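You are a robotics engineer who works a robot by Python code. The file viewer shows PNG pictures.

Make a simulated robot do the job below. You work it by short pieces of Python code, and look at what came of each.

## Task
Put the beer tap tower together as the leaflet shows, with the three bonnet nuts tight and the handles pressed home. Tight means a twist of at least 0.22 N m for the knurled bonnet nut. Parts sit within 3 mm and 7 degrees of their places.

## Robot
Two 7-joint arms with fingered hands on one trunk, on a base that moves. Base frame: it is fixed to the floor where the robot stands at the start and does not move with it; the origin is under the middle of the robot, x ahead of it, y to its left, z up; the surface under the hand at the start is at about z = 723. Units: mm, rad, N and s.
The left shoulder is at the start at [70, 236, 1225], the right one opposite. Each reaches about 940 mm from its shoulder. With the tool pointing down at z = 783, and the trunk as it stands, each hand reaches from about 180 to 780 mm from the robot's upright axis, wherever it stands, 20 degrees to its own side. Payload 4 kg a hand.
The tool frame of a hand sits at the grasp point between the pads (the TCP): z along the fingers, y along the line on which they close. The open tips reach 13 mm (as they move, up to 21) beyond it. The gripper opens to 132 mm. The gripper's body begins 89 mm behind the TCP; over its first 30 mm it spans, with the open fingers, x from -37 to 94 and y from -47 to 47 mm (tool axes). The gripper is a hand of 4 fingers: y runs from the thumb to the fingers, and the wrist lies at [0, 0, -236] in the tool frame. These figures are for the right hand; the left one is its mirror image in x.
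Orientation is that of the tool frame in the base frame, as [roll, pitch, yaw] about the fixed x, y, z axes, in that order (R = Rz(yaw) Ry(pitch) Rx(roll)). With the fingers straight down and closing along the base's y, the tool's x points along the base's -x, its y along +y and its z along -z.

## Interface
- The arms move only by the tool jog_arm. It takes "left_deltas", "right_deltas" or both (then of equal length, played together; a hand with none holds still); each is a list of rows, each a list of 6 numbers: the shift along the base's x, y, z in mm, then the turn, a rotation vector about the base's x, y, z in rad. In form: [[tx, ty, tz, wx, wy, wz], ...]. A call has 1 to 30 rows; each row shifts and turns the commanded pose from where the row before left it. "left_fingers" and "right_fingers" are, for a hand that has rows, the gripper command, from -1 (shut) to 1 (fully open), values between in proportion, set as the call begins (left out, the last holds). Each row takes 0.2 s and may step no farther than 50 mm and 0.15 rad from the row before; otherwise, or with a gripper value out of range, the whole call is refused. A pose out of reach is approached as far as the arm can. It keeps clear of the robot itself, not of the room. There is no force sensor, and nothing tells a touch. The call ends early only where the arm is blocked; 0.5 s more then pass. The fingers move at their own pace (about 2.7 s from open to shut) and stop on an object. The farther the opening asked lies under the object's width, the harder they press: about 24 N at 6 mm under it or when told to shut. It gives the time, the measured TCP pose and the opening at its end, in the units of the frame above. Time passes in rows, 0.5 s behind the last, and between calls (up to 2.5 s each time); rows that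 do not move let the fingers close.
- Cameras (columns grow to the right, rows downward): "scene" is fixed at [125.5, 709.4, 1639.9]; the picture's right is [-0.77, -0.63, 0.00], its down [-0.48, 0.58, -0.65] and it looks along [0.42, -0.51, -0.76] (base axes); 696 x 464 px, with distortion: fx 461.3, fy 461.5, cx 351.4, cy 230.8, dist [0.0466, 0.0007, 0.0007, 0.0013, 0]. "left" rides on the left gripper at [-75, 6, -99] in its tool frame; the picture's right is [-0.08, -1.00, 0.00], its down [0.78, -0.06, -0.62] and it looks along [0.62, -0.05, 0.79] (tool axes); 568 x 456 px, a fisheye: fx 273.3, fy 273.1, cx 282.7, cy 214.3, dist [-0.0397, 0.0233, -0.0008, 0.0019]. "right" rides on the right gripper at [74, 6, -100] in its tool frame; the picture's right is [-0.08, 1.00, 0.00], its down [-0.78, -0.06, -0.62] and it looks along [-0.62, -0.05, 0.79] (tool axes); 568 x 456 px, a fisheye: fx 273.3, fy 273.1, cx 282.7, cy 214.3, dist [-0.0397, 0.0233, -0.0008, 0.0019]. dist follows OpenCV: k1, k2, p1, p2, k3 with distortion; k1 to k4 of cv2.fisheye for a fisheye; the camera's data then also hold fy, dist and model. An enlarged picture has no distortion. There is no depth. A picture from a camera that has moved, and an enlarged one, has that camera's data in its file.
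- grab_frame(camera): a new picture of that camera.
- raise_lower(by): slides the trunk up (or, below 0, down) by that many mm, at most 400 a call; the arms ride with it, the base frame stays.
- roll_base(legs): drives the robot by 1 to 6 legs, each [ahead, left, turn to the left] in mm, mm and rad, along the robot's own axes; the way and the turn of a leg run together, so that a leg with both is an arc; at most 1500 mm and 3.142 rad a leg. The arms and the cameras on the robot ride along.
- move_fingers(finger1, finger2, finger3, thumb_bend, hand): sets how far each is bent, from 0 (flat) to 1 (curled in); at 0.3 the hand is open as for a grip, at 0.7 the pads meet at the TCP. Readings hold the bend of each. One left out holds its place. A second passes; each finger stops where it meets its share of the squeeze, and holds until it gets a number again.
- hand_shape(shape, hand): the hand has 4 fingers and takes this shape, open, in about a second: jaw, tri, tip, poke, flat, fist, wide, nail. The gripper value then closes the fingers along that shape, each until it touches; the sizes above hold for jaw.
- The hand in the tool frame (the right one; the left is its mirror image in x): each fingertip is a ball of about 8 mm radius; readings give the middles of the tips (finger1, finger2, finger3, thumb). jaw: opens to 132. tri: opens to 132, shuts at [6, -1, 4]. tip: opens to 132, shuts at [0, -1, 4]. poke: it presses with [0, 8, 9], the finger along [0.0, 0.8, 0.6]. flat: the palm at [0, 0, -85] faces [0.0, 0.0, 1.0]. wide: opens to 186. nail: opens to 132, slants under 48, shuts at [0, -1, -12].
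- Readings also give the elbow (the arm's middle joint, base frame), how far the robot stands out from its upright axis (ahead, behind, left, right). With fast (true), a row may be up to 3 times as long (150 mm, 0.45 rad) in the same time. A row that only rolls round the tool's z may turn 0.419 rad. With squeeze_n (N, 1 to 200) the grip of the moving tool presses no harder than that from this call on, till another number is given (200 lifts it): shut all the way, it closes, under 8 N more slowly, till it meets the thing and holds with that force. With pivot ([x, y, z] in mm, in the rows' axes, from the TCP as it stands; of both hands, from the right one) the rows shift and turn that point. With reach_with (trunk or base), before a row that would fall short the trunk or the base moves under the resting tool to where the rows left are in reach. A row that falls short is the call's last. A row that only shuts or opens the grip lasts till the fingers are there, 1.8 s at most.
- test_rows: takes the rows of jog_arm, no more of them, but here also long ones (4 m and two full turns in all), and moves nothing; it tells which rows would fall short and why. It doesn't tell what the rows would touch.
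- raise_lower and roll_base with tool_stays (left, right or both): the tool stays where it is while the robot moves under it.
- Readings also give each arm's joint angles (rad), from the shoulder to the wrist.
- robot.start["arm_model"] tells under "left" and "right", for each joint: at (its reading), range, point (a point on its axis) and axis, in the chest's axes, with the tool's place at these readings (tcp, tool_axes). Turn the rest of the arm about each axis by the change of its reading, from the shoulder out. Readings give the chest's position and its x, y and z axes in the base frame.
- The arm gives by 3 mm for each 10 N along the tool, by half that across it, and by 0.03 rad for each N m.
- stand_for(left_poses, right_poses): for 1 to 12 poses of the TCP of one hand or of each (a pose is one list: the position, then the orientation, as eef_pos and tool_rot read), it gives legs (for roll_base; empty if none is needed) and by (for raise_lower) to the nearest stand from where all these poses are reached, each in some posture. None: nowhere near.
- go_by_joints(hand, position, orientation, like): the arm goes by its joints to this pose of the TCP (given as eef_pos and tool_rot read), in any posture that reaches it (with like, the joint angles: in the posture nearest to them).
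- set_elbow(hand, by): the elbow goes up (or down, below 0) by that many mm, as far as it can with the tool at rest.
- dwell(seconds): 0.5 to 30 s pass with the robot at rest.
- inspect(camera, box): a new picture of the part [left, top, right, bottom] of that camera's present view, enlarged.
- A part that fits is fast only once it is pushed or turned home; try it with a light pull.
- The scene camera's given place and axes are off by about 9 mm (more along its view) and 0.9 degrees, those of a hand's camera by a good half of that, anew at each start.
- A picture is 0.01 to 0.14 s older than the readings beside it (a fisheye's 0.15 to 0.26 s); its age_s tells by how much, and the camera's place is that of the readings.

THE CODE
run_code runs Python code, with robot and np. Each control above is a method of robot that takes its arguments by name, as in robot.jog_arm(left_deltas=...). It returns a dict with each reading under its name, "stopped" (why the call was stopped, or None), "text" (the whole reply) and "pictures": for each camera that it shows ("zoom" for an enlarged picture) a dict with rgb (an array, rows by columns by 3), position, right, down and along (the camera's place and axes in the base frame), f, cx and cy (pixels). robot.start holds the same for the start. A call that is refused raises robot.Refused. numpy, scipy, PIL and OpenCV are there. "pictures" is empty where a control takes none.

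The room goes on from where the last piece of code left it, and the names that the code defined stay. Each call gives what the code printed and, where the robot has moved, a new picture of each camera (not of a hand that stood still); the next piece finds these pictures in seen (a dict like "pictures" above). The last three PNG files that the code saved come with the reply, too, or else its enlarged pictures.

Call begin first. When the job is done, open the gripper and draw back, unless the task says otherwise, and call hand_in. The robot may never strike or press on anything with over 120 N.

Request:
begin()

```text
The code runs in /workdir/runs/start0.
t: 0.0
left_eef_pos: [411.5, 380.0, 1243.5]
left_tool_rot: [3.141, -0.001, 3.141]
left_finger_gap: 131.6
left_shape: jaw
left_bend: [0.3, 0.3, 0.3, 0.3]
left_fingertips: [[-22.8, 74.0, 5.1], [-0.3, 74.1, 4.8], [23.5, 74.2, 5.3], [0.0, -76.1, 4.2]]
left_joint angles: [-0.031, 2.559, 0.325, 1.833, -1.426, 1.002, -2.608]
left_elbow: [109.4, 417.9, 1520.1]
right_eef_pos: [540.7, 57.6, 1193.3]
right_tool_rot: [-3.14, -0.003, -3.14]
right_finger_gap: 131.9
right_shape: jaw
right_bend: [0.3, 0.3, 0.3, 0.3]
right_fingertips: [[23.3, 73.9, 4.8], [-0.2, 75.2, 5.0], [-23.0, 74.0, 5.4], [0.1, -74.3, 4.7]]
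right_joint angles: [2.395, -0.208, -2.105, 1.049, -1.463, 1.033, 1.079]
right_elbow: [308.6, -137.0, 1459.1]
trunk travel left (down, up): [-704.0, 236.0]
robot x, y, heading: [-1.3, -1.0, -0.001]
stands out: [594.0, 288.0, 502.0, 302.0]
chest position: [3.6, 1.8, 1225.4]
chest axes: [[1.0, 0.0, -0.0029], [0.0, 1.0, -0.0017], [0.0029, 0.0017, 1.0]]
at 0 s; pictures: scene, right, left
```

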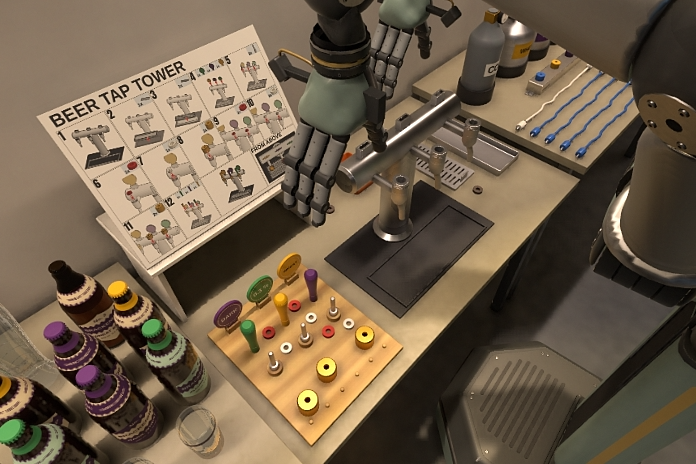

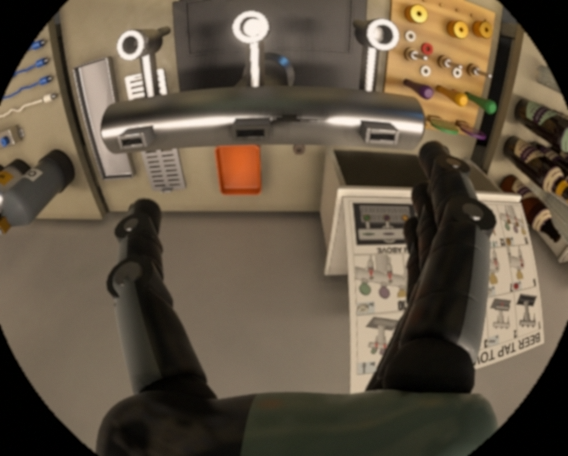

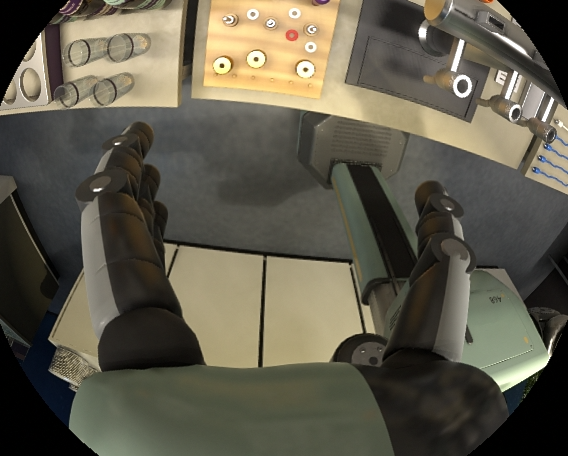

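```python
from PIL import Image
import os
print(os.getcwd())
def save(p,name):
    Image.fromarray(np.asarray(p['rgb']).astype(np.uint8)).save(name)
r=robot.inspect(camera='scene',box=[30,20,310,280]); save(r['pictures']['zoom'],'leaf.png')
print(r['pictures']['zoom']['rgb'].shape)
print(r['text'])
r=robot.inspect(camera='scene',box=[200,240,420,450]); save(r['pictures']['zoom'],'board.png')
r=robot.inspect(camera='scene',box=[320,80,540,260]); save(r['pictures']['zoom'],'tower.png')
print(robot.start.keys())
print(robot.start['arm_model'])
```

```text
/workdir/runs/start0
(460, 696, 3)
1.78 times; it has an f, cx and cy of its own
dict_keys(['stopped', 'text', 't', 'left_eef_pos', 'left_tool_rot', 'left_finger_gap', 'left_shape', 'left_bend', 'left_fingertips', 'left_joint angles', 'left_elbow', 'right_eef_pos', 'right_tool_rot', 'right_finger_gap', 'right_shape', 'right_bend', 'right_fingertips', 'right_joint angles', 'right_elbow', 'trunk travel left (down, up)', 'robot x, y, heading', 'stands out', 'chest position', 'chest axes', 'pictures', 'arm_model'])
{'left': {'at': [-0.03211, 2.5583, 0.32411, 1.8326, -1.42628, 1.00147, -2.60787], 'range': [[-1.15192, 2.96706], [-0.40143, 2.56563], [-2.56563, 2.56563], [0.03491, 2.51327], [-1.46608, 1.46608], [-2.00713, 2.00713], [-3.00197, 3.00197]], 'point': [[66.4, 160.2, 0.7], [66.4, 233.4, 0.9], [68.9, 290.7, 87.9], [104.8, 415.9, 295.6], [369.3, 318.6, 301.4], [403.1, 375.6, 259.4], [403.4, 375.7, 204.4]], 'axis': [[0.0, -1.0, -0.0017], [0.9996, 0.0001, -0.0292], [-0.0243, -0.5494, -0.8352], [0.3031, 0.7921, -0.5298], [-0.27, -0.4618, -0.8449], [-0.8608, 0.509, -0.0031], [-0.0051, -0.0026, 1.0]], 'slides': [False, False, False, False, False, False, False], 'tcp': [404.4, 376.2, 23.1], 'tool_axes': [[-1.0, 0.0003, -0.0051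], [0.0003, 1.0, 0.0026], [0.0051, 0.0026, -1.0]]}, 'right': {'at': [2.39459, -0.207, -2.10574, 1.04859, -1.46171, 1.03323, 1.07931], 'range': [[-1.15192, 2.96706], [-0.40143, 2.56563], [-2.56563, 2.56563], [0.03491, 2.51327], [-1.46608, 1.46608], [-2.00713, 2.00713], [-3.00197, 3.00197]], 'point': [[66.4, -164.3, 0.2], [66.4, -237.6, 0.1], [135.5, -216.3, 75.1], [304.7, -140.2, 235.4], [473.3, 85.4, 248.0], [532.9, 53.7, 208.1], [533.2, 53.8, 153.1]], 'axis': [[0.0, -1.0, -0.0017], [0.7357, 0.0011, -0.6773], [0.6628, 0.2043, 0.7203], [-0.7039, 0.498, 0.5065], [0.4472, -0.2433, 0.8607], [0.472, 0.8816, 0.004], [0.005, 0.0019, -1.0]], 'slides': [False, False, False, False, False, False, False], 'tcp': [534.1, 54.1, -28.3], 'tool_axes': [[-1.0, 0.0001, -0.005], [0.0001, 1.0, 0.0019], [0.005, 0.0019, -1.0]]}}
at 0 s; pictures: leaf.png, board.png, tower.png
```

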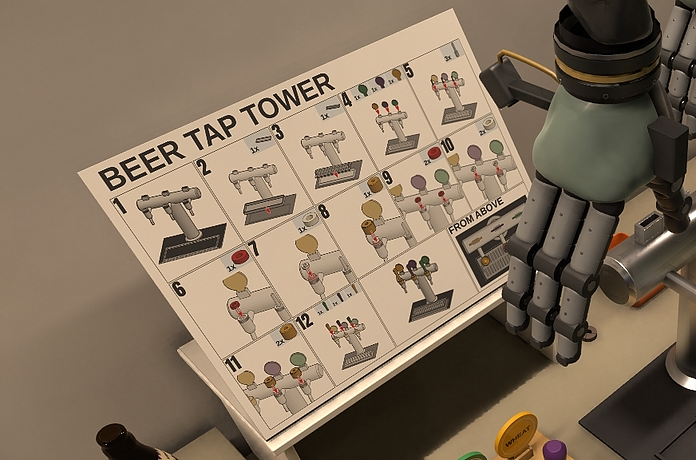

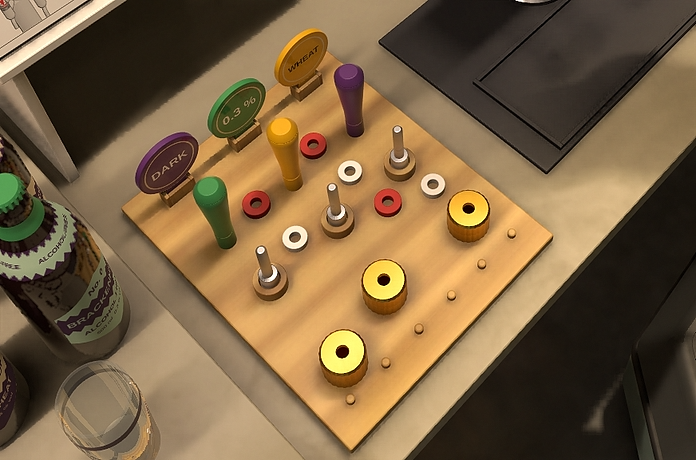

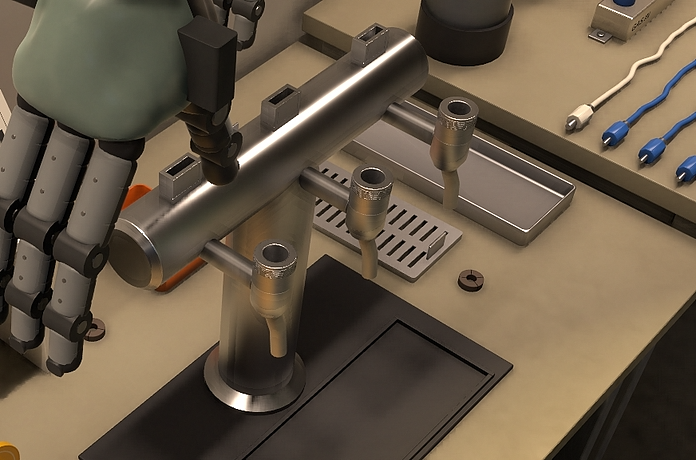

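```python
def zoom(cam,box,name=None):
    r=robot.inspect(camera=cam,box=[int(b) for b in box]); p=r['pictures']['zoom']
    if name: save(p,name)
    return p
zoom('scene',[45,85,165,175],'a.png')
zoom('scene',[140,45,260,135],'b.png')
zoom('scene',[85,150,205,240],'c.png')
```

```text
at 0 s; pictures: a.png, b.png, c.png
```

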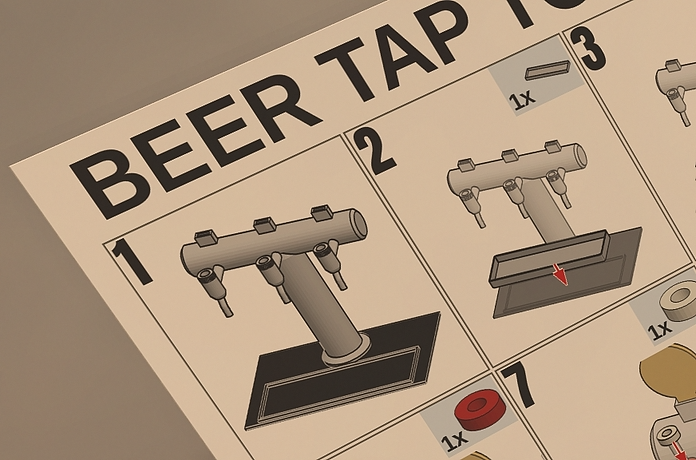

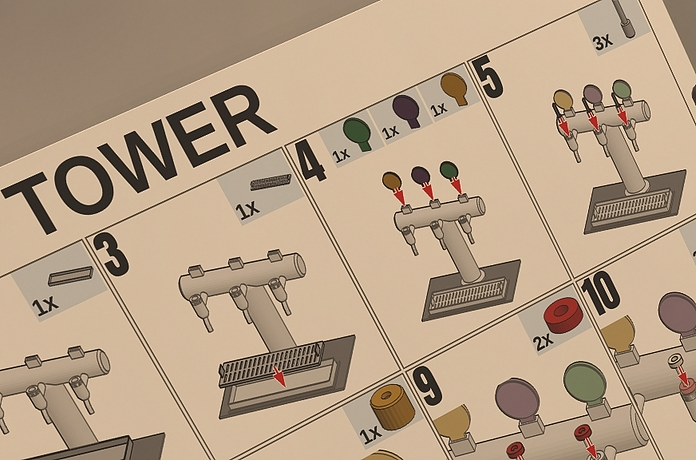

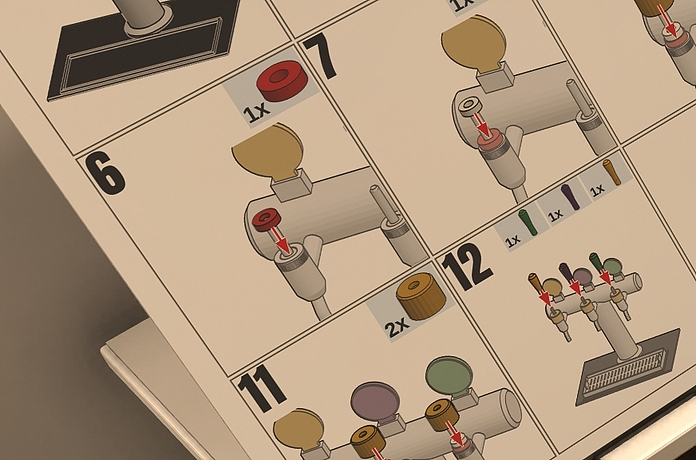

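```python
zoom('scene',[180,95,300,185],'a.png')
zoom('scene',[115,185,235,275],'b.png')
zoom('scene',[200,135,310,215],'c.png')
```

```text
at 0 s; pictures: a.png, b.png, c.png
```

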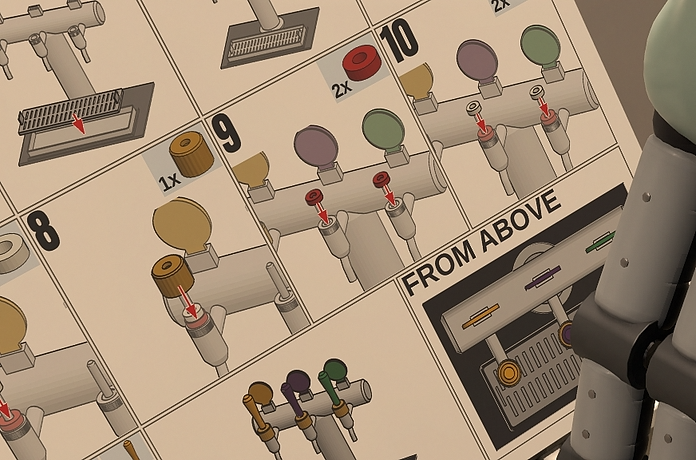

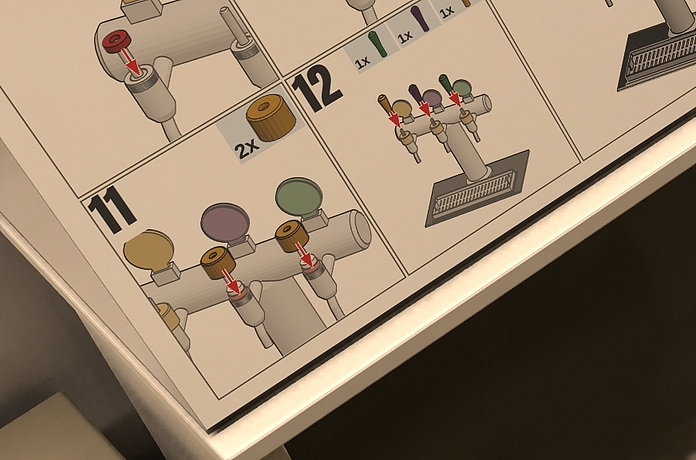

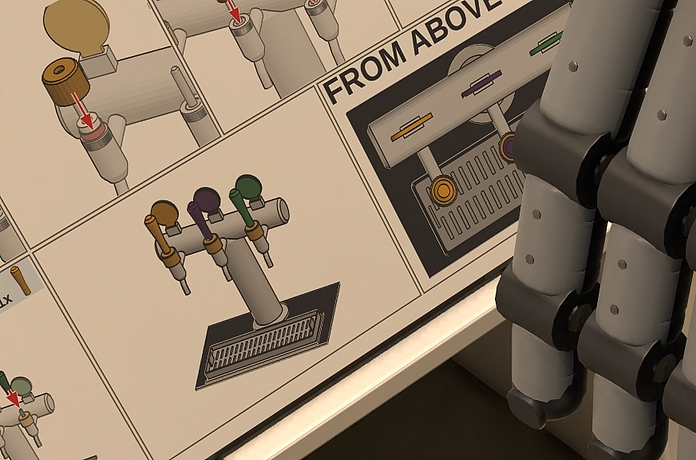

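```python
import time
for c,p in robot.start['pictures'].items():
    print(c,{k:(v if k!='rgb' else v.shape) for k,v in p.items()})
p=zoom('left',[190,0,340,110],'a.png'); print({k:(v if k!='rgb' else v.shape) for k,v in p.items()})
p=zoom('right',[60,0,300,200],'b.png')
p=zoom('right',[260,0,500,200],'c.png')
```

```text
scene {'position': array([ 125.5,  709.4, 1639.9]), 'right': array([-0.7726, -0.6349,  0.    ]), 'down': array([-0.4804,  0.5845, -0.6539]), 'along': array([ 0.4152, -0.5052, -0.7566]), 'f': 461.3, 'cx': 351.4, 'cy': 230.8, 'fy': 461.5, 'dist': array([0.0466, 0.0007, 0.0007, 0.0013, 0.    ]), 'model': 'radial', 'age_s': 0.115, 'rgb': (464, 696, 3)}
right {'position': array([ 468.8,   64. , 1292.8]), 'right': array([ 0.0768,  0.9971, -0.0012]), 'down': array([ 0.784 , -0.0596,  0.6178]), 'along': array([ 0.616 , -0.0484, -0.7863]), 'f': 273.3, 'cx': 282.7, 'cy': 214.3, 'fy': 273.1, 'dist': array([-0.0397,  0.0233, -0.0008,  0.0019]), 'model': 'fisheye', 'age_s': 0.174, 'rgb': (456, 568, 3)}
left {'position': array([ 488.2,  387.3, 1343.4]), 'right': array([ 0.0761, -0.9971,  0.0022]), 'down': array([-0.7851, -0.0585,  0.6166]), 'along': array([-0.6147, -0.0487, -0.7873]), 'f': 273.3, 'cx': 282.7, 'cy': 214.3, 'fy': 273.1, 'dist': array([-0.0397,  0.0233, -0.0008,  0.0019]), 'model': 'fisheye', 'age_s': 0.195, 'rgb': (456, 568, 3)}
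{'position': array([ 488.2,  387.3, 1343.4]), 'right': array([ 0.0761, -0.9971,  0.0022]), 'down': array([-0.7851, -0.0585,  0.6166]), 'along': array([-0.6147, -0.0487, -0.7873]), 'f': 758.2, 'cx': 355.8, 'cy': 848.9, 'age_s': 0.195, 'rgb': (568, 568, 3)}
at 0 s; pictures: a.png, b.png, c.png
```

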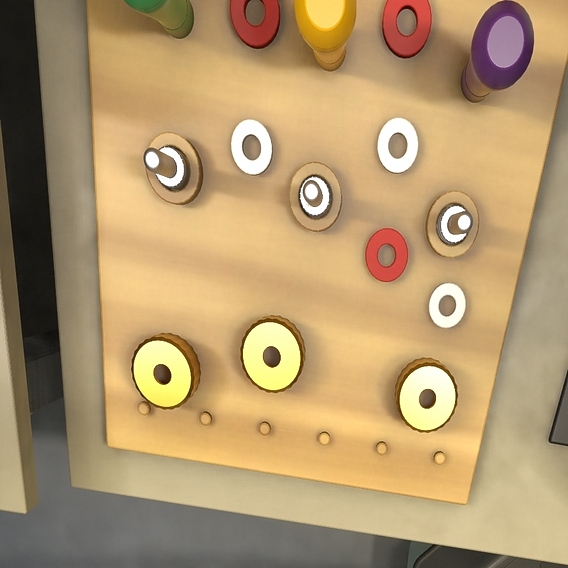

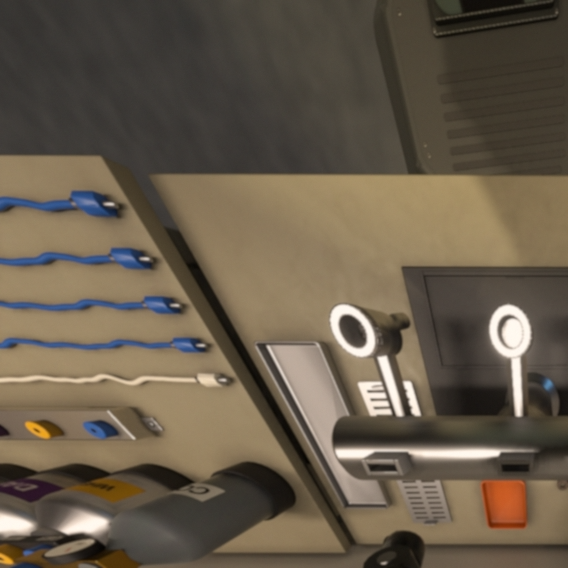

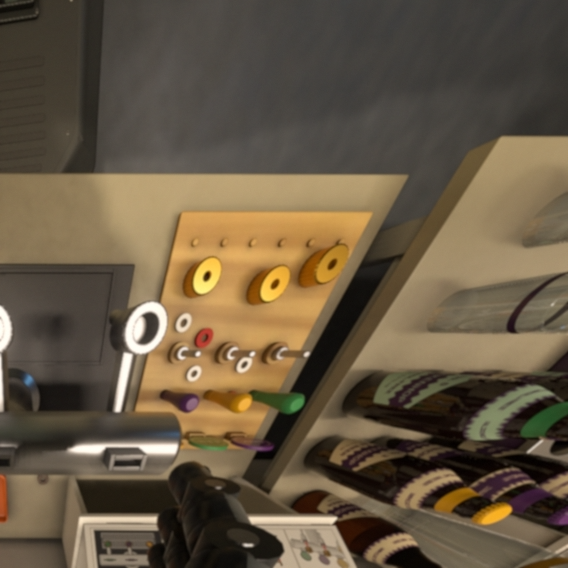

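```python
lib = r'''
import numpy as np, cv2, pickle, time
from PIL import Image, ImageDraw
from scipy.spatial.transform import Rotation as Rot
def save(p,name):
    a=p['rgb'] if isinstance(p,dict) else p
    Image.fromarray(np.asarray(a).astype(np.uint8)).save(name)
def camR(p):
    M=np.array([p['right'],p['down'],p['along']],float).T
    U,S,Vt=np.linalg.svd(M); return U@Vt
def ray_c(p,u,v):
    f=p['f']; fy=p.get('fy',f); K=np.array([[f,0,p['cx']],[0,fy,p['cy']],[0,0,1.]])
    m=p.get('model')
    if m=='fisheye':
        x=(u-p['cx'])/f; y=(v-p['cy'])/fy; td=np.hypot(x,y); k=p['dist']; t=td
        for i in range(20):
            t=td/(1+k[0]*t**2+k[1]*t**4+k[2]*t**6+k[3]*t**8)
        s=np.sin(t)/max(td,1e-9); d=np.array([x*s,y*s,np.cos(t)])
    elif m=='radial':
        q=cv2.undistortPoints(np.array([[[u,v]]],float),K,np.array(p['dist'],float))[0,0]; d=np.array([q[0],q[1],1])
    else:
        d=np.array([(u-p['cx'])/f,(v-p['cy'])/fy,1])
    return d/np.linalg.norm(d)
def ray(p,u,v):
    return np.array(p['position'],float), camR(p)@ray_c(p,u,v)
def proj_c(p,c):
    f=p['f']; fy=p.get('fy',f); m=p.get('model')
    if m=='fisheye':
        r=np.hypot(c[0],c[1]); t=np.arctan2(r,c[2]); k=p['dist']
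        td=t*(1+k[0]*t**2+k[1]*t**4+k[2]*t**6+k[3]*t**8)
        return np.array([p['cx']+f*td*c[0]/max(r,1e-9),p['cy']+fy*td*c[1]/max(r,1e-9)])
    x=c[0]/c[2]; y=c[1]/c[2]
    if m=='radial':
        k1,k2,p1,p2,k3=p['dist']; r2=x*x+y*y; g=1+k1*r2+k2*r2*r2+k3*r2**3
        x,y=x*g+2*p1*x*y+p2*(r2+2*x*x), y*g+p1*(r2+2*y*y)+2*p2*x*y
    return np.array([p['cx']+f*x,p['cy']+fy*y])
def proj(p,X):
    return proj_c(p,camR(p).T@(np.array(X,float)-p['position']))
def on_z(p,u,v,z):
    o,d=ray(p,u,v); return o+d*(z-o[2])/d[2]
def tri(obs):
    A=np.zeros((3,3)); b=np.zeros(3); rs=[]
    for p,u,v in obs:
        o,d=ray(p,u,v); M=np.eye(3)-np.outer(d,d); A+=M; b+=M@o; rs.append((o,M))
    X=np.linalg.solve(A,b)
    return X,[round(float(np.linalg.norm(M@(X-o))),2) for o,M in rs]
def R_of(rpy): return Rot.from_euler('xyz',rpy).as_matrix()
def rpy_of(R): return Rot.from_matrix(R).as_euler('xyz')
np.set_printoptions(precision=2,suppress=True,linewidth=160)
'''
open('lib.py','w').write(lib); exec(lib)
S=robot.start['pictures']
sc,L,Rr=S['scene'],S['left'],S['right']
print('tapL',tri([(sc,400,181),(L,462,85),(Rr,381,34)]))
print('tapM',tri([(sc,439,151),(L,514,111),(Rr,251,26)]))
print('tapR',tri([(sc,473,122),(L,551,134),(Rr,131,45)]))
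print('nutA',tri([(sc,307,399),(L,222,65),(Rr,481,29)]))
print('nutB',tri([(sc,326,366),(L,256,58),(Rr,458,28)]))
print('nutC',tri([(sc,365,334),(L,305,68),(Rr,417,12)]))
print('white',tri([(sc,348,324),(L,310,47),(Rr,411,35)]))
print('sockets',tri([(sc,404,117),(Rr,251,130)]),tri([(sc,439,94),(Rr,133,138)]))
for n,uv in dict(mat1=(324,258),mat2=(401,317),mat3=(494,224),mat4=(419,180),tr1=(517,158),tr2=(503,175),ring=(478,190),ring2=(330,209),b1=(312,444),b2=(403,347),b3=(208,336),tbl=(578,174)).items():
    print(n,on_z(sc,*uv,723))
```

```text
tapL (array([ 468.88,  152.83, 1034.62]), [4.67, 5.49, 2.29])
tapM (array([ 459.69,   33.57, 1033.08]), [7.27, 7.77, 3.64])
tapR (array([ 451.53,  -87.58, 1035.72]), [8.21, 7.36, 4.47])
nutA (array([413.62, 504.9 , 745.99]), [6.66, 6.82, 1.15])
nutB (array([427.9 , 433.17, 752.46]), [6.79, 7.89, 1.74])
nutC (array([411.34, 329.34, 754.72]), [8.32, 9.49, 2.57])
white (array([460.86, 324.15, 736.81]), [6.99, 6.58, 1.95])
sockets (array([ 545.01,   31.44, 1079.59]), [0.5, 0.5]) (array([ 534.13,  -79.63, 1081.27]), [1.64, 1.64])
mat1 [624.54 210.02 723.  ]
mat2 [379.06 224.65 723.  ]
mat3 [ 352.29 -160.89  723.  ]
mat4 [ 600.86 -177.46  723.  ]
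tr1 [ 427.36 -443.87  723.  ]
tr2 [ 424.05 -349.18  723.  ]
ring [ 448.81 -248.29  723.  ]
ring2 [724.02  73.43 723.  ]
b1 [352.37 549.36 723.  ]
b2 [333.44 281.76 723.  ]
b3 [678.1  530.39 723.  ]
tbl [ 259.8  -487.96  723.  ]
at 0 s; pictures: none, as the robot has not moved
```

```python
lib2 = r'''
ST={'last':robot.start}
CMD={}
LOG=[]
def upd(r):
    if 'left_eef_pos' in r: ST['last']=r
    return r
def pose(h,r=None):
    r=r or ST['last']; return np.array(r[h+'_eef_pos'],float), R_of(r[h+'_tool_rot'])
def resync(h):
    CMD[h]=pose(h)
def Rdown(yaw=0.0):
    return Rot.from_euler('z',yaw).as_matrix()@np.diag([-1.,1,-1])
def rx(a): return Rot.from_euler('x',a).as_matrix()
def ry(a): return Rot.from_euler('y',a).as_matrix()
def rz(a): return Rot.from_euler('z',a).as_matrix()
D=np.pi/180
def rows_to(p0,R0,p1,R1,step=30,astep=0.12,nmin=1):
    dp=np.array(p1,float)-p0; w=Rot.from_matrix(R1@R0.T).as_rotvec()
    n=max(nmin,int(np.ceil(np.linalg.norm(dp)/step-1e-9)),int(np.ceil(np.linalg.norm(w)/astep-1e-9)))
    return [list(dp/n)+list(w/n)]*n
def apply_rows(p,R,rows):
    for q in rows:
        p=p+np.array(q[:3]); R=Rot.from_rotvec(q[3:]).as_matrix()@R
    return p,R
def status(h,r=None):
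    r=r or ST['last']; p,R=pose(h,r); pc,Rc=CMD[h]
    print(h,'t',r['t'],'pos',p,'err',p-pc,'roterr(deg)',Rot.from_matrix(R@Rc.T).as_rotvec()/D,'gap',r[h+'_finger_gap'],'q',np.array(r[h+'_joint angles']),'stop',r['stopped'])
def jog(h,rows,fingers=None,quiet=False,**kw):
    r=None
    for i in range(0,len(rows),30):
        a={h+'_deltas':[[float(x) for x in q] for q in rows[i:i+30]]}
        if fingers is not None: a[h+'_fingers']=float(fingers)
        r=upd(robot.jog_arm(**a,**kw))
        CMD[h]=apply_rows(*CMD[h],rows[i:i+30])
        if r['stopped']:
            print('STOPPED',r['stopped']); status(h); resync(h); ST['stopped']=True
            raise RuntimeError('stopped: '+str(r['stopped']))
    if not quiet: status(h)
    return r
def goto(h,p=None,R=None,step=30,astep=0.12,fingers=None,hold=0,quiet=False,**kw):
    p0,R0=CMD[h]
    rows=rows_to(p0,R0,p0 if p is None else p,R0 if R is None else R,step,astep)+[[0]*6]*hold
    return jog(h,rows,fingers,quiet,**kw)
def rel(h,d,**kw): return goto(h,CMD[h][0]+np.array(d,float),**kw)
def test(h,wps):
    p0,R0=CMD[h]; rows=[]
    for p,R in wps:
        dp=np.array(p,float)-p0; w=Rot.from_matrix(R@R0.T).as_rotvec(); rows.append([float(x) for x in list(dp)+list(w)]); p0,R0=np.array(p,float),R
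    r=robot.test_rows(**{h+'_deltas':rows}); print(r['text']); return r
def zoom(cam,box,name=None):
    r=robot.inspect(camera=cam,box=[int(round(b)) for b in box]); p=r['pictures']['zoom']
    if name: save(p,name)
    return p
def grab(cam,name=None):
    r=robot.grab_frame(camera=cam); p=r['pictures'][cam]
    if name: save(p,name)
    return p
'''
open('lib2.py','w').write(lib2); exec(lib2)
resync('left'); resync('right')
CMD['left']=(CMD['left'][0],Rdown()); CMD['right']=(CMD['right'][0],Rdown())
test('left',[([500,430,1050],Rdown())])
r=goto('left',[500,430,1100],Rdown())
print(r['text'])
```

```text
every row is in reach
left fingertips at the last pose, as now bent (base frame): [[522.0, 503.0, 1046.0], [499.0, 503.0, 1046.0], [476.0, 503.0, 1046.0], [499.0, 353.0, 1047.0]]
left t 2.4 pos [ 499.3  427.1 1100.9] err [-0.7 -2.9  0.9] roterr(deg) [-0.03  0.17 -0.03] gap 131.6 q [-0.38  2.44  0.28  1.74 -1.14  0.72 -2.51] stop None
t: 2.4
left_eef_pos: [499.3, 427.1, 1100.9]
left_tool_rot: [-3.141, -0.003, 3.141]
left_finger_gap: 131.6
left_shape: jaw
left_bend: [0.3, 0.3, 0.3, 0.3]
left_fingertips: [[-22.8, 74.0, 5.1], [-0.3, 74.1, 4.8], [23.5, 74.2, 5.3], [0.0, -76.1, 4.2]]
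left_joint angles: [-0.382, 2.438, 0.281, 1.742, -1.141, 0.724, -2.506]
left_elbow: [197.5, 455.4, 1464.0]
right_eef_pos: [540.6, 57.6, 1193.2]
right_tool_rot: [-3.138, -0.003, -3.14]
right_finger_gap: 131.9
right_shape: jaw
right_bend: [0.3, 0.3, 0.3, 0.3]
right_fingertips: [[23.3, 73.9, 4.8], [-0.2, 75.2, 5.0], [-23.0, 74.0, 5.4], [0.1, -74.3, 4.7]]
right_joint angles: [2.395, -0.206, -2.105, 1.051, -1.463, 1.033, 1.079]
right_elbow: [308.6, -137.0, 1459.1]
left joints allow a turn about the tool's z of: [0.524, -5.585]
trunk travel left (down, up): [-704.0, 236.0]
robot x, y, heading: [-1.3, -1.0, -0.001]
stands out: [599.0, 288.0, 537.0, 302.0]
chest position: [4.1, 1.9, 1225.4]
chest axes: [[1.0, 0.0, -0.0033], [0.0, 1.0, -0.0018], [0.0033, 0.0018, 1.0]]
at 2 s; pictures: scene, left
```

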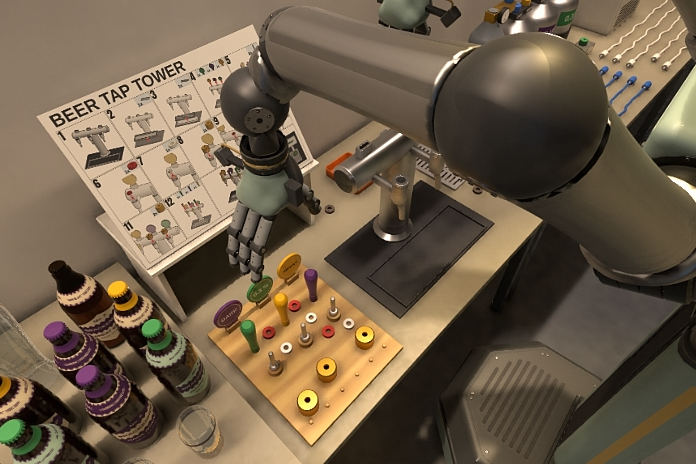

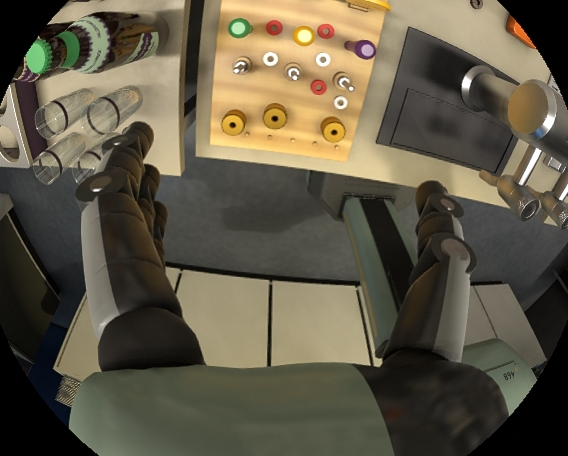

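```python
def zoom_at(cam,X,half_mm,name=None,base=None):
    b=base or grab(cam)
    c=proj(b,X); d=np.linalg.norm(np.array(X)-b['position']); hp=max(b['f']*half_mm/d,12)
    H,W=b['rgb'].shape[:2]
    box=[max(0,c[0]-hp),max(0,c[1]-hp),min(W,c[0]+hp),min(H,c[1]+hp)]
    return zoom(cam,box,name)
DATA=[]
def rec(h,targets,tag=''):
    b=grab(h); zs=[zoom_at(h,X,hm,base=b) for X,hm in targets]
    DATA.append(dict(h=h,cmd=CMD[h],meas=pose(h),q=ST['last'][h+'_joint angles'],base=b,zs=zs,tag=tag)); return DATA[-1]
BC=[490,420,735]
goto('left',[560,430,980],Rdown())
d=rec('left',[(BC,130)]); save(d['zs'][0],'a.png')
goto('left',[520,430,930],ry(-25*D)@Rdown())
d=rec('left',[(BC,130)]); save(d['zs'][0],'b.png')
for d in DATA:
    p,R=d['meas']; b=d['base']; print(R.T@(b['position']-p), Rot.from_matrix(R.T@camR(b)).as_rotvec()/D)
    p,R=d['cmd']; print('  cmd',R.T@(b['position']-p), Rot.from_matrix(R.T@camR(b)).as_rotvec()/D)
```

```text
left t 4.0 pos [558.7 427.5 980.1] err [-1.3 -2.5  0.1] roterr(deg) [-0.03  0.17 -0.03] gap 131.6 q [-0.76  2.43  0.38  1.58 -0.98  0.57 -2.46] stop None
left t 5.3 pos [519.9 428.8 931.3] err [-0.1 -1.2  1.3] roterr(deg) [-0.13 -0.04 -0.03] gap 131.6 q [-0.48  1.95  0.22  2.08 -0.81 -0.13 -2.47] stop None
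[ -74.59    6.48 -102.63] [-28.83  31.26 -90.58]
  cmd [ -73.6    4.  -102.5] [-28.95  31.4  -90.51]
[ -74.77    7.42 -100.52] [-28.89  31.38 -90.56]
  cmd [ -75.15    6.5  -101.77] [-28.75  31.46 -90.55]
at 5 s; pictures: scene, left, a.png, b.png
```

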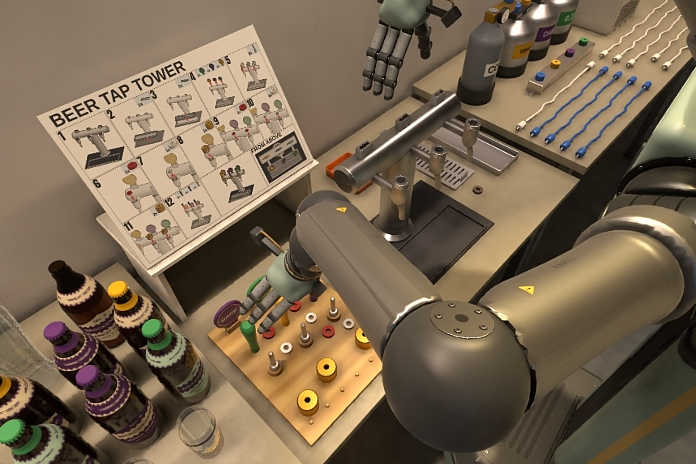

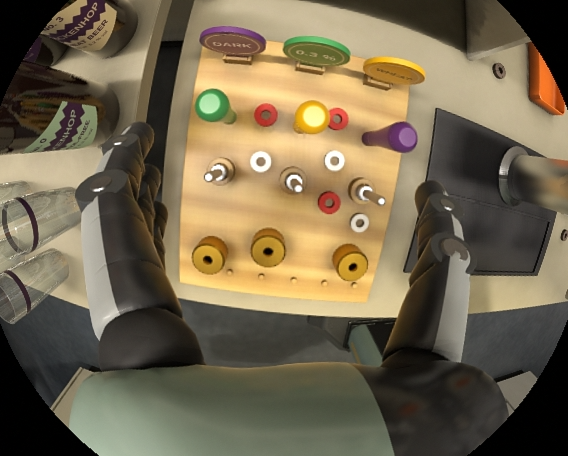

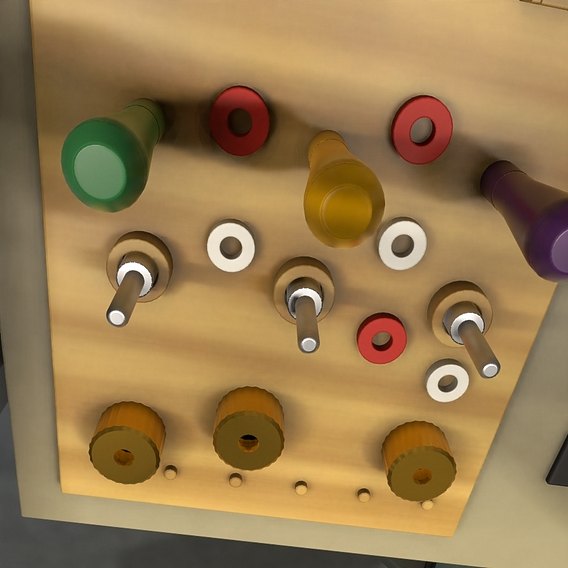

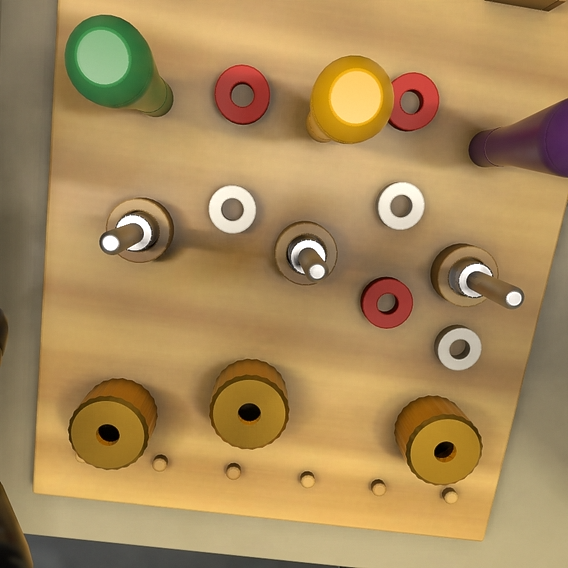

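```python
poses=[([500,400,960],ry(-20*D)@Rdown(-20*D)),
([470,430,940],ry(-35*D)@Rdown(0)),
([500,450,960],Rdown(30*D)),
([480,450,960],Rdown(60*D)),
([470,450,950],Rdown(90*D)),
([450,430,950],Rdown(135*D)),
([430,420,940],Rdown(180*D)),
([440,420,1000],ry(15*D)@Rdown(180*D)),
]
test('left',poses)
for i,(p,R) in enumerate(poses[:5]):
    goto('left',p,R); d=rec('left',[(BC,125)])
    if i>=2: save(d['zs'][0],'v%d.png'%i)
```

```text
every row is in reach
left fingertips at the last pose, as now bent (base frame): [[416.0, 345.0, 1002.0], [438.0, 345.0, 996.0], [460.0, 345.0, 990.0], [438.0, 495.0, 997.0]]
left t 6.5 pos [500.8 397.3 960.1] err [ 0.8 -2.7  0.1] roterr(deg) [-0.31 -0.17  0.15] gap 131.6 q [-0.44  2.06  0.25  2.15 -0.89 -0.01 -2.66] stop None
left t 7.8 pos [469.  428.9 941.4] err [-1.  -1.1  1.4] roterr(deg) [ 0.08  0.11 -0.27] gap 131.7 q [ 0.23  1.9  -0.55  2.33 -0.63 -0.33 -2.59] stop None
left t 10.6 pos [500.7 449.7 961.5] err [ 0.7 -0.3  1.5] roterr(deg) [-0.14  0.18 -0.11] gap 131.7 q [ 2.11  1.13 -2.14  1.69 -1.47  0.21 -2.11] stop None
left t 11.9 pos [478.8 448.1 960.8] err [-1.2 -1.9  0.8] roterr(deg) [-0.07 -0.   -0.09] gap 131.7 q [ 2.19  1.18 -2.21  1.78 -1.46  0.2  -1.55] stop None
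left t 13.4 pos [469.7 449.6 950.5] err [-0.3 -0.4  0.5] roterr(deg) [-0.23 -0.32  0.22] gap 131.7 q [ 2.14  1.22 -2.15  1.82 -1.48  0.16 -1.01] stop None
at 13 s; pictures: scene, left, v2.png, v3.png, v4.png
```

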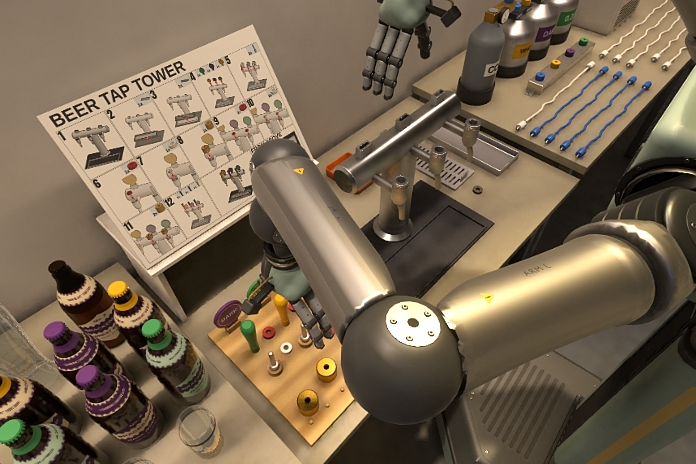

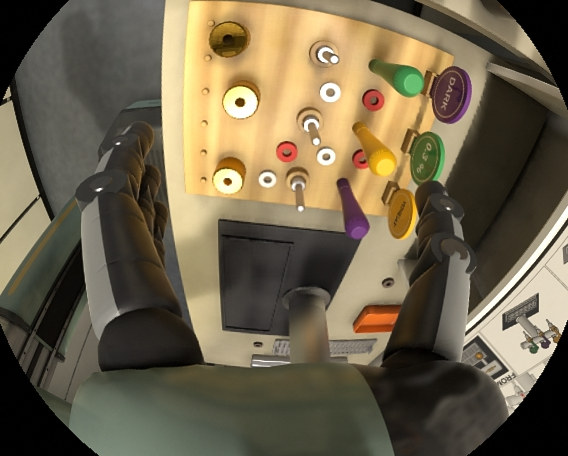

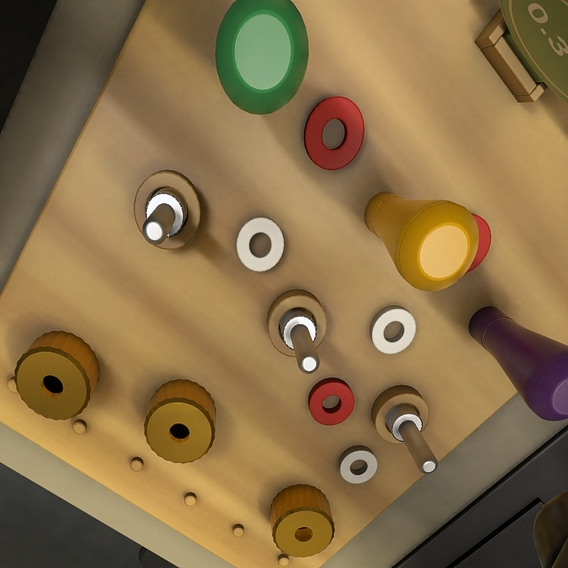

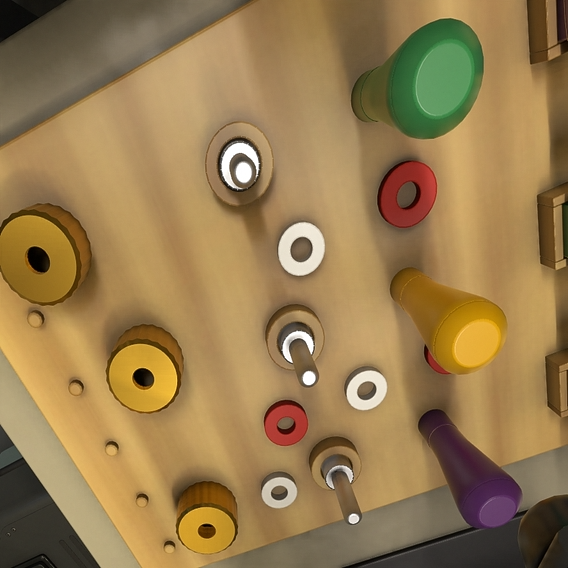

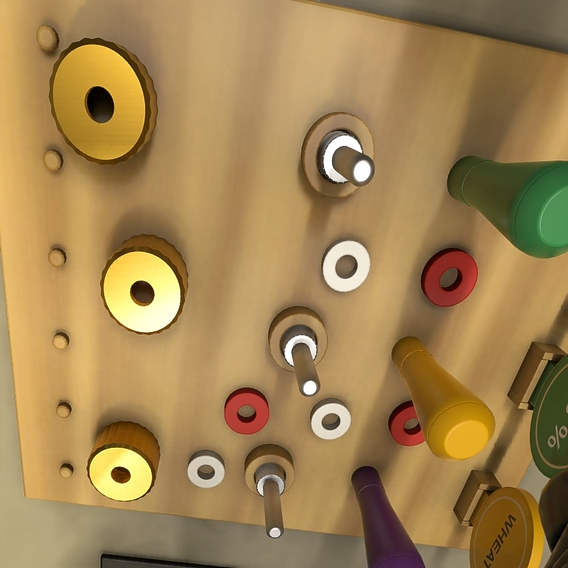

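```python
for i,(p,R) in enumerate(poses[5:]):
    goto('left',p,R); d=rec('left',[(BC,135)])
    save(d['zs'][0],'v%d.png'%i)
for d in DATA:
    p,R=d['meas']; b=d['base']; print(R.T@(b['position']-p), Rot.from_matrix(R.T@camR(b)).as_rotvec()/D,end='')
    p,R=d['cmd']; print('  cmd',R.T@(b['position']-p), Rot.from_matrix(R.T@camR(b)).as_rotvec()/D)
```

```text
left t 15.2 pos [447.5 430.2 951.8] err [-2.5  0.2  1.8] roterr(deg) [-0.19  0.02  0.08] gap 131.7 q [ 2.19  1.24 -2.19  1.93 -1.48  0.17 -0.14] stop None
left t 17.0 pos [429.  419.  942.2] err [-1.  -1.   2.2] roterr(deg) [-0.09  0.17  0.  ] gap 131.7 q [ 2.15  1.28 -2.16  2.02 -1.48  0.13  0.69] stop None
left t 18.0 pos [ 439.6  419.  1002.3] err [-0.4 -1.   2.3] roterr(deg) [-0.2  -0.05 -0.06] gap 131.7 q [ 2.4   0.91 -2.53  1.76 -1.47  0.57  0.57] stop None
[ -74.59    6.48 -102.63] [-28.83  31.26 -90.58]  cmd [ -73.6    4.  -102.5] [-28.95  31.4  -90.51]
[ -74.77    7.42 -100.52] [-28.89  31.38 -90.56]  cmd [ -75.15    6.5  -101.77] [-28.75  31.46 -90.55]
[ -74.22    7.07 -100.58] [-29.03  31.24 -90.64]  cmd [ -75.42    5.42 -100.7 ] [-28.65  31.26 -90.85]
[-75.13   6.88 -99.74] [-28.97  31.15 -90.67]  cmd [ -75.33    5.6  -101.31] [-29.04  31.22 -90.37]
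[-74.24   6.99 -99.9 ] [-28.81  31.21 -90.43]  cmd [ -75.11    6.29 -101.1 ] [-29.    31.37 -90.27]
[ -76.67    7.67 -100.88] [-28.86  31.36 -90.6 ]  cmd [ -74.54    7.7  -101.6 ] [-28.9  31.4 -90.5]
[ -75.63    7.25 -100.35] [-28.77  31.08 -90.69]  cmd [ -75.6    8.4 -100.5] [-28.67  31.57 -90.74]
[ -73.98    5.46 -100.43] [-28.98  31.14 -90.5 ]  cmd [ -76.08    6.93 -102.1 ] [-29.17  31.14 -90.61]
[-75.5    4.56 -99.77] [-28.92  31.26 -90.58]  cmd [ -76.2    5.4 -102.2] [-28.85  31.06 -90.64]
[ -75.74    5.66 -101.06] [-28.94  31.27 -90.57]  cmd [ -76.81    6.2  -103.13] [-29.13  31.14 -90.51]
at 18 s; pictures: scene, left, v0.png, v1.png, v2.png
```

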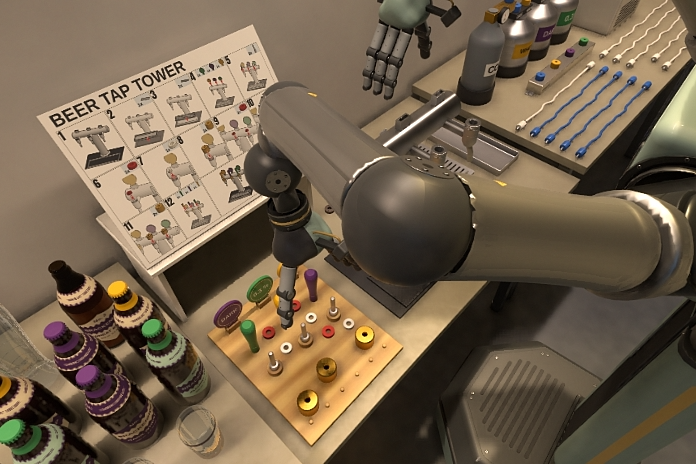

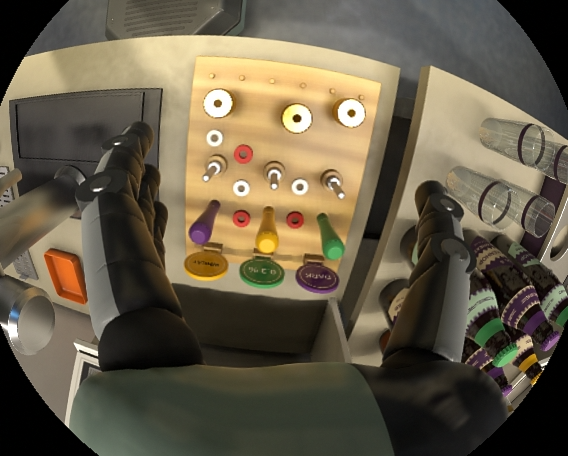

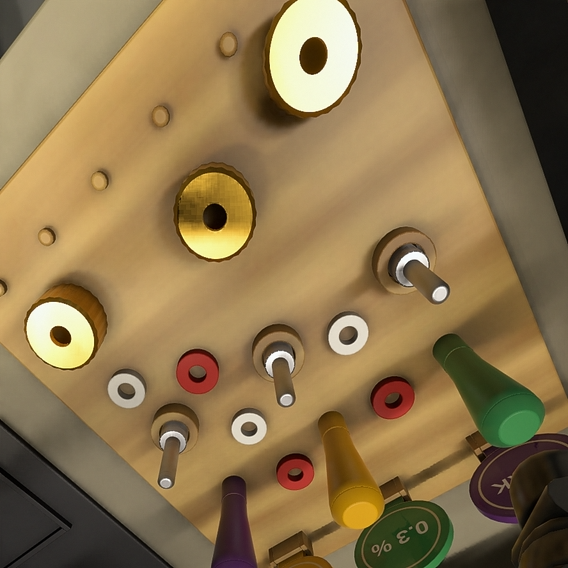

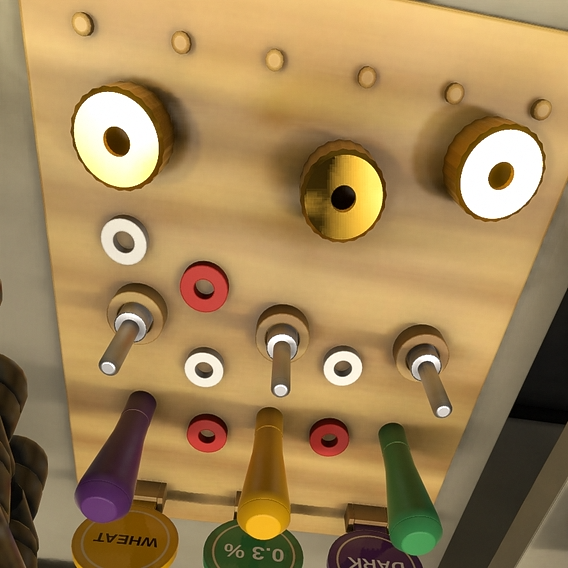

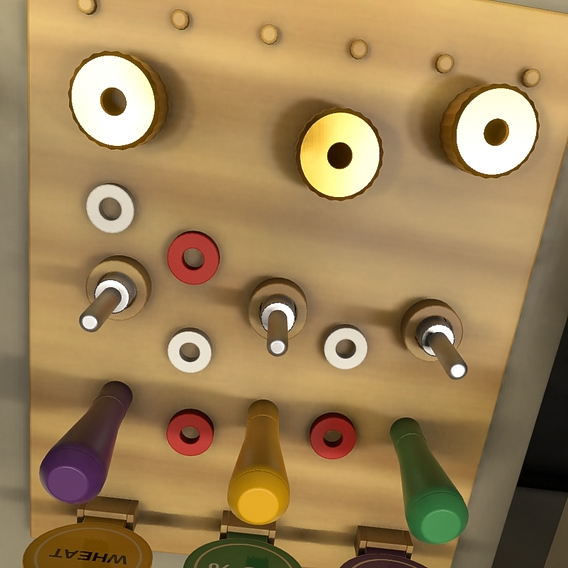

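```python
lib3 = r'''
from scipy.ndimage import map_coordinates, gaussian_filter
from scipy.optimize import least_squares
def circ3(X,r,n=(0,0,1),N=48):
    n=np.array(n,float); n/=np.linalg.norm(n); a=np.cross(n,[1,0,0]) if abs(n[0])<.9 else np.cross(n,[0,1,0]); a/=np.linalg.norm(a); b=np.cross(n,a)
    t=np.arange(N)*2*np.pi/N
    return np.array(X,float)+r*(np.outer(np.cos(t),a)+np.outer(np.sin(t),b))
def projs(p,Xs):
    C=(np.array(Xs,float)-p['position'])@camR(p)
    return np.array([proj_c(p,c) for c in C])
def fit_circle(p,X,r,n=(0,0,1),c0=None,sign=0,search=3.0,iters=3,chan=None,N=48):
    """sign=+1: brighter inside; -1 darker inside. returns pixel of centre, scale, rms"""
    img=p['rgb'].astype(float); g=img.mean(2) if chan is None else img@np.array(chan,float)
    g=gaussian_filter(g,0.6)
    P=projs(p,circ3(X,r,n,N)); c=proj(p,X); Q=P-c
    T=np.roll(Q,-1,0)-np.roll(Q,1,0); Nn=np.stack([T[:,1],-T[:,0]],1); Nn/=np.linalg.norm(Nn,axis=1)[:,None]
    Nn*=np.sign((Nn*Q).sum(1))[:,None]
    c=c if c0 is None else np.array(c0,float); s=1.0; rms=9
    for it in range(iters):
        ts=np.arange(-search,search+.01,.25); pts=c+s*Q
        S=pts[:,None,:]+ts[None,:,None]*Nn[:,None,:]
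        v=map_coordinates(g,[S[...,1],S[...,0]],order=1,mode='nearest')
        dv=-(v[:,4:]-v[:,:-4]); tm=ts[2:-2]
        dv=np.abs(dv) if sign==0 else sign*dv
        k=dv.argmax(1); w=np.maximum(dv.max(1),0); off=[]
        for i in range(len(k)):
            ww=np.clip(dv[i]-0.6*w[i],0,None)*(np.abs(tm-tm[k[i]])<1.5); off.append((ww*tm).sum()/max(ww.sum(),1e-9))
        off=np.array(off); W=np.sqrt(np.minimum(w/max(np.median(w),1e-6),1))
        A=np.c_[Nn,(Nn*Q).sum(1)]
        sol=least_squares(lambda x:W*(A@x-off),np.zeros(3),loss='cauchy',f_scale=0.4)
        c=c+sol.x[:2]; s+=sol.x[2]; rms=np.median(np.abs(A@sol.x-off))
        search=max(2.0,search*0.6)
    return c,s,rms
def draw(p,items,name,scale=1):
    im=Image.fromarray(p['rgb'].astype(np.uint8))
    if scale!=1: im=im.resize((int(im.width*scale),int(im.height*scale)),Image.BICUBIC)
    d=ImageDraw.Draw(im)
    for it in items:
        Xs=np.atleast_2d(np.array(it,float)); P=(projs(p,Xs) if Xs.shape[1]==3 else Xs); P=(P+.5)*scale-.5
        if len(P)==1:
            u,v=P[0]; d.line([u-5,v,u+5,v],fill=(0,255,255)); d.line([u,v-5,u,v+5],fill=(0,255,255))
        else:
            for u,v in P: d.point([round(u),round(v)],fill=(0,255,0))
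    if name: im.save(name)
    return im
'''
open('lib3.py','w').write(lib3); exec(lib3)
names=['W1','W2','W3','T1','T2','T3','N1','N2','N3']
man={0:[(230,246),(402,245),(447,381),(116,318),(309,345),(490,370),(124,457),(248,443),(422,477)],
1:[(232,209),(401,206),(459,348),(109,243),(317,271),(514,298),(107,433),(249,413),(444,451)],
4:[(260,244),(394,331),(358,465),(154,232),(309,364),(430,466),(52,385),(179,431),(304,535)],
5:[(301,249),(366,389),(279,491),(243,173),(308,378),(353,518),(37,259),(143,378),(206,531)],
6:[(346,266),(331,419),(205,468),(363,170),(310,387),(275,532),(99,103),(142,292),(120,474)],
7:[(348,334),(248,427),(126,389),(439,294),(287,399),(165,482),(313,56),(214,217),(61,336)],
8:[(343,368),(204,369),(123,240),(443,410),(281,390),(108,367),(501,175),(343,198),(117,142)],
9:[(345,348),(189,351),(109,208),(458,371),(277,348),(88,323),(496,132),(340,155),(113,100)]}
X0={}
for j,n in enumerate(names):
    X,res=tri([(DATA[i]['zs'][0],*man[i][j]) for i in man]); X0[n]=X; print(n,X,res)
rad={'W':10.5,'T':2.6,'N':4.5}
for j,n in enumerate(names):
    print(n,[ (round(fit_circle(DATA[i]['zs'][0],X0[n],rad[n[0]],c0=man[i][j],sign=-1 if n[0]=='N' else 1,search=4,chan=(0,0,1) if n[0]!='N' else None)[1]*rad[n[0]],2)) for i in man])
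```

```text
W1 [526.43 455.46 707.75] [6.43, 7.13, 3.99, 2.4, 3.56, 5.44, 4.87, 7.29]
W2 [535.11 362.65 708.09] [7.09, 7.81, 3.82, 3.44, 4.35, 5.35, 3.95, 7.76]
W3 [455.67 317.17 705.29] [6.07, 6.87, 2.02, 4.05, 3.94, 3.95, 3.41, 7.46]
T1 [511.12 504.84 779.89] [6.69, 5.93, 4.49, 2.34, 4.34, 4.7, 4.53, 6.44]
T2 [505.49 413.68 780.89] [7.05, 7.05, 3.66, 2.62, 3.59, 5.43, 4.78, 6.82]
T3 [499.78 322.4  780.46] [6.48, 7.08, 2.87, 3.51, 3.28, 4.94, 3.76, 7.05]
N1 [399.73 516.51 731.75] [5.96, 5.49, 3.45, 2.64, 3.49, 2.73, 5.79, 6.34]
N2 [417.07 438.93 731.99] [6.0, 5.92, 2.94, 3.21, 3.33, 2.71, 5.25, 7.35]
N3 [401.16 326.16 733.15] [5.49, 5.82, 2.51, 3.94, 3.06, 3.42, 4.46, 8.34]
W1 [np.float64(12.75), np.float64(13.05), np.float64(12.83), np.float64(12.9), np.float64(13.0), np.float64(13.02), np.float64(12.95), np.float64(12.94)]
W2 [np.float64(12.66), np.float64(13.02), np.float64(12.75), np.float64(12.87), np.float64(12.92), np.float64(12.94), np.float64(12.95), np.float64(12.95)]
W3 [np.float64(12.75), np.float64(13.09), np.float64(12.83), np.float64(12.94), np.float64(12.97), np.float64(12.97), np.float64(13.05), np.float64(13.07)]
T1 [np.float64(3.45), np.float64(3.46), np.float64(3.36), np.float64(3.39), np.float64(3.47), np.float64(3.53), np.float64(3.58), np.float64(3.47)]
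T2 [np.float64(3.4), np.float64(3.31), np.float64(3.38), np.float64(3.4), np.float64(3.46), np.float64(3.51), np.float64(3.58), np.float64(3.44)]
T3 [np.float64(3.44), np.float64(3.44), np.float64(3.36), np.float64(3.35), np.float64(3.37), np.float64(3.54), np.float64(3.59), np.float64(3.48)]
N1 [np.float64(6.23), np.float64(5.33), np.float64(5.29), np.float64(5.7), np.float64(6.49), np.float64(6.5), np.float64(6.36), np.float64(6.42)]
N2 [np.float64(5.47), np.float64(5.55), np.float64(5.29), np.float64(6.38), np.float64(6.43), np.float64(6.45), np.float64(6.4), np.float64(6.43)]
N3 [np.float64(6.04), np.float64(5.09), np.float64(6.33), np.float64(6.32), np.float64(6.35), np.float64(6.35), np.float64(6.4), np.float64(6.45)]
at 18 s; pictures: none, as the robot has not moved
```

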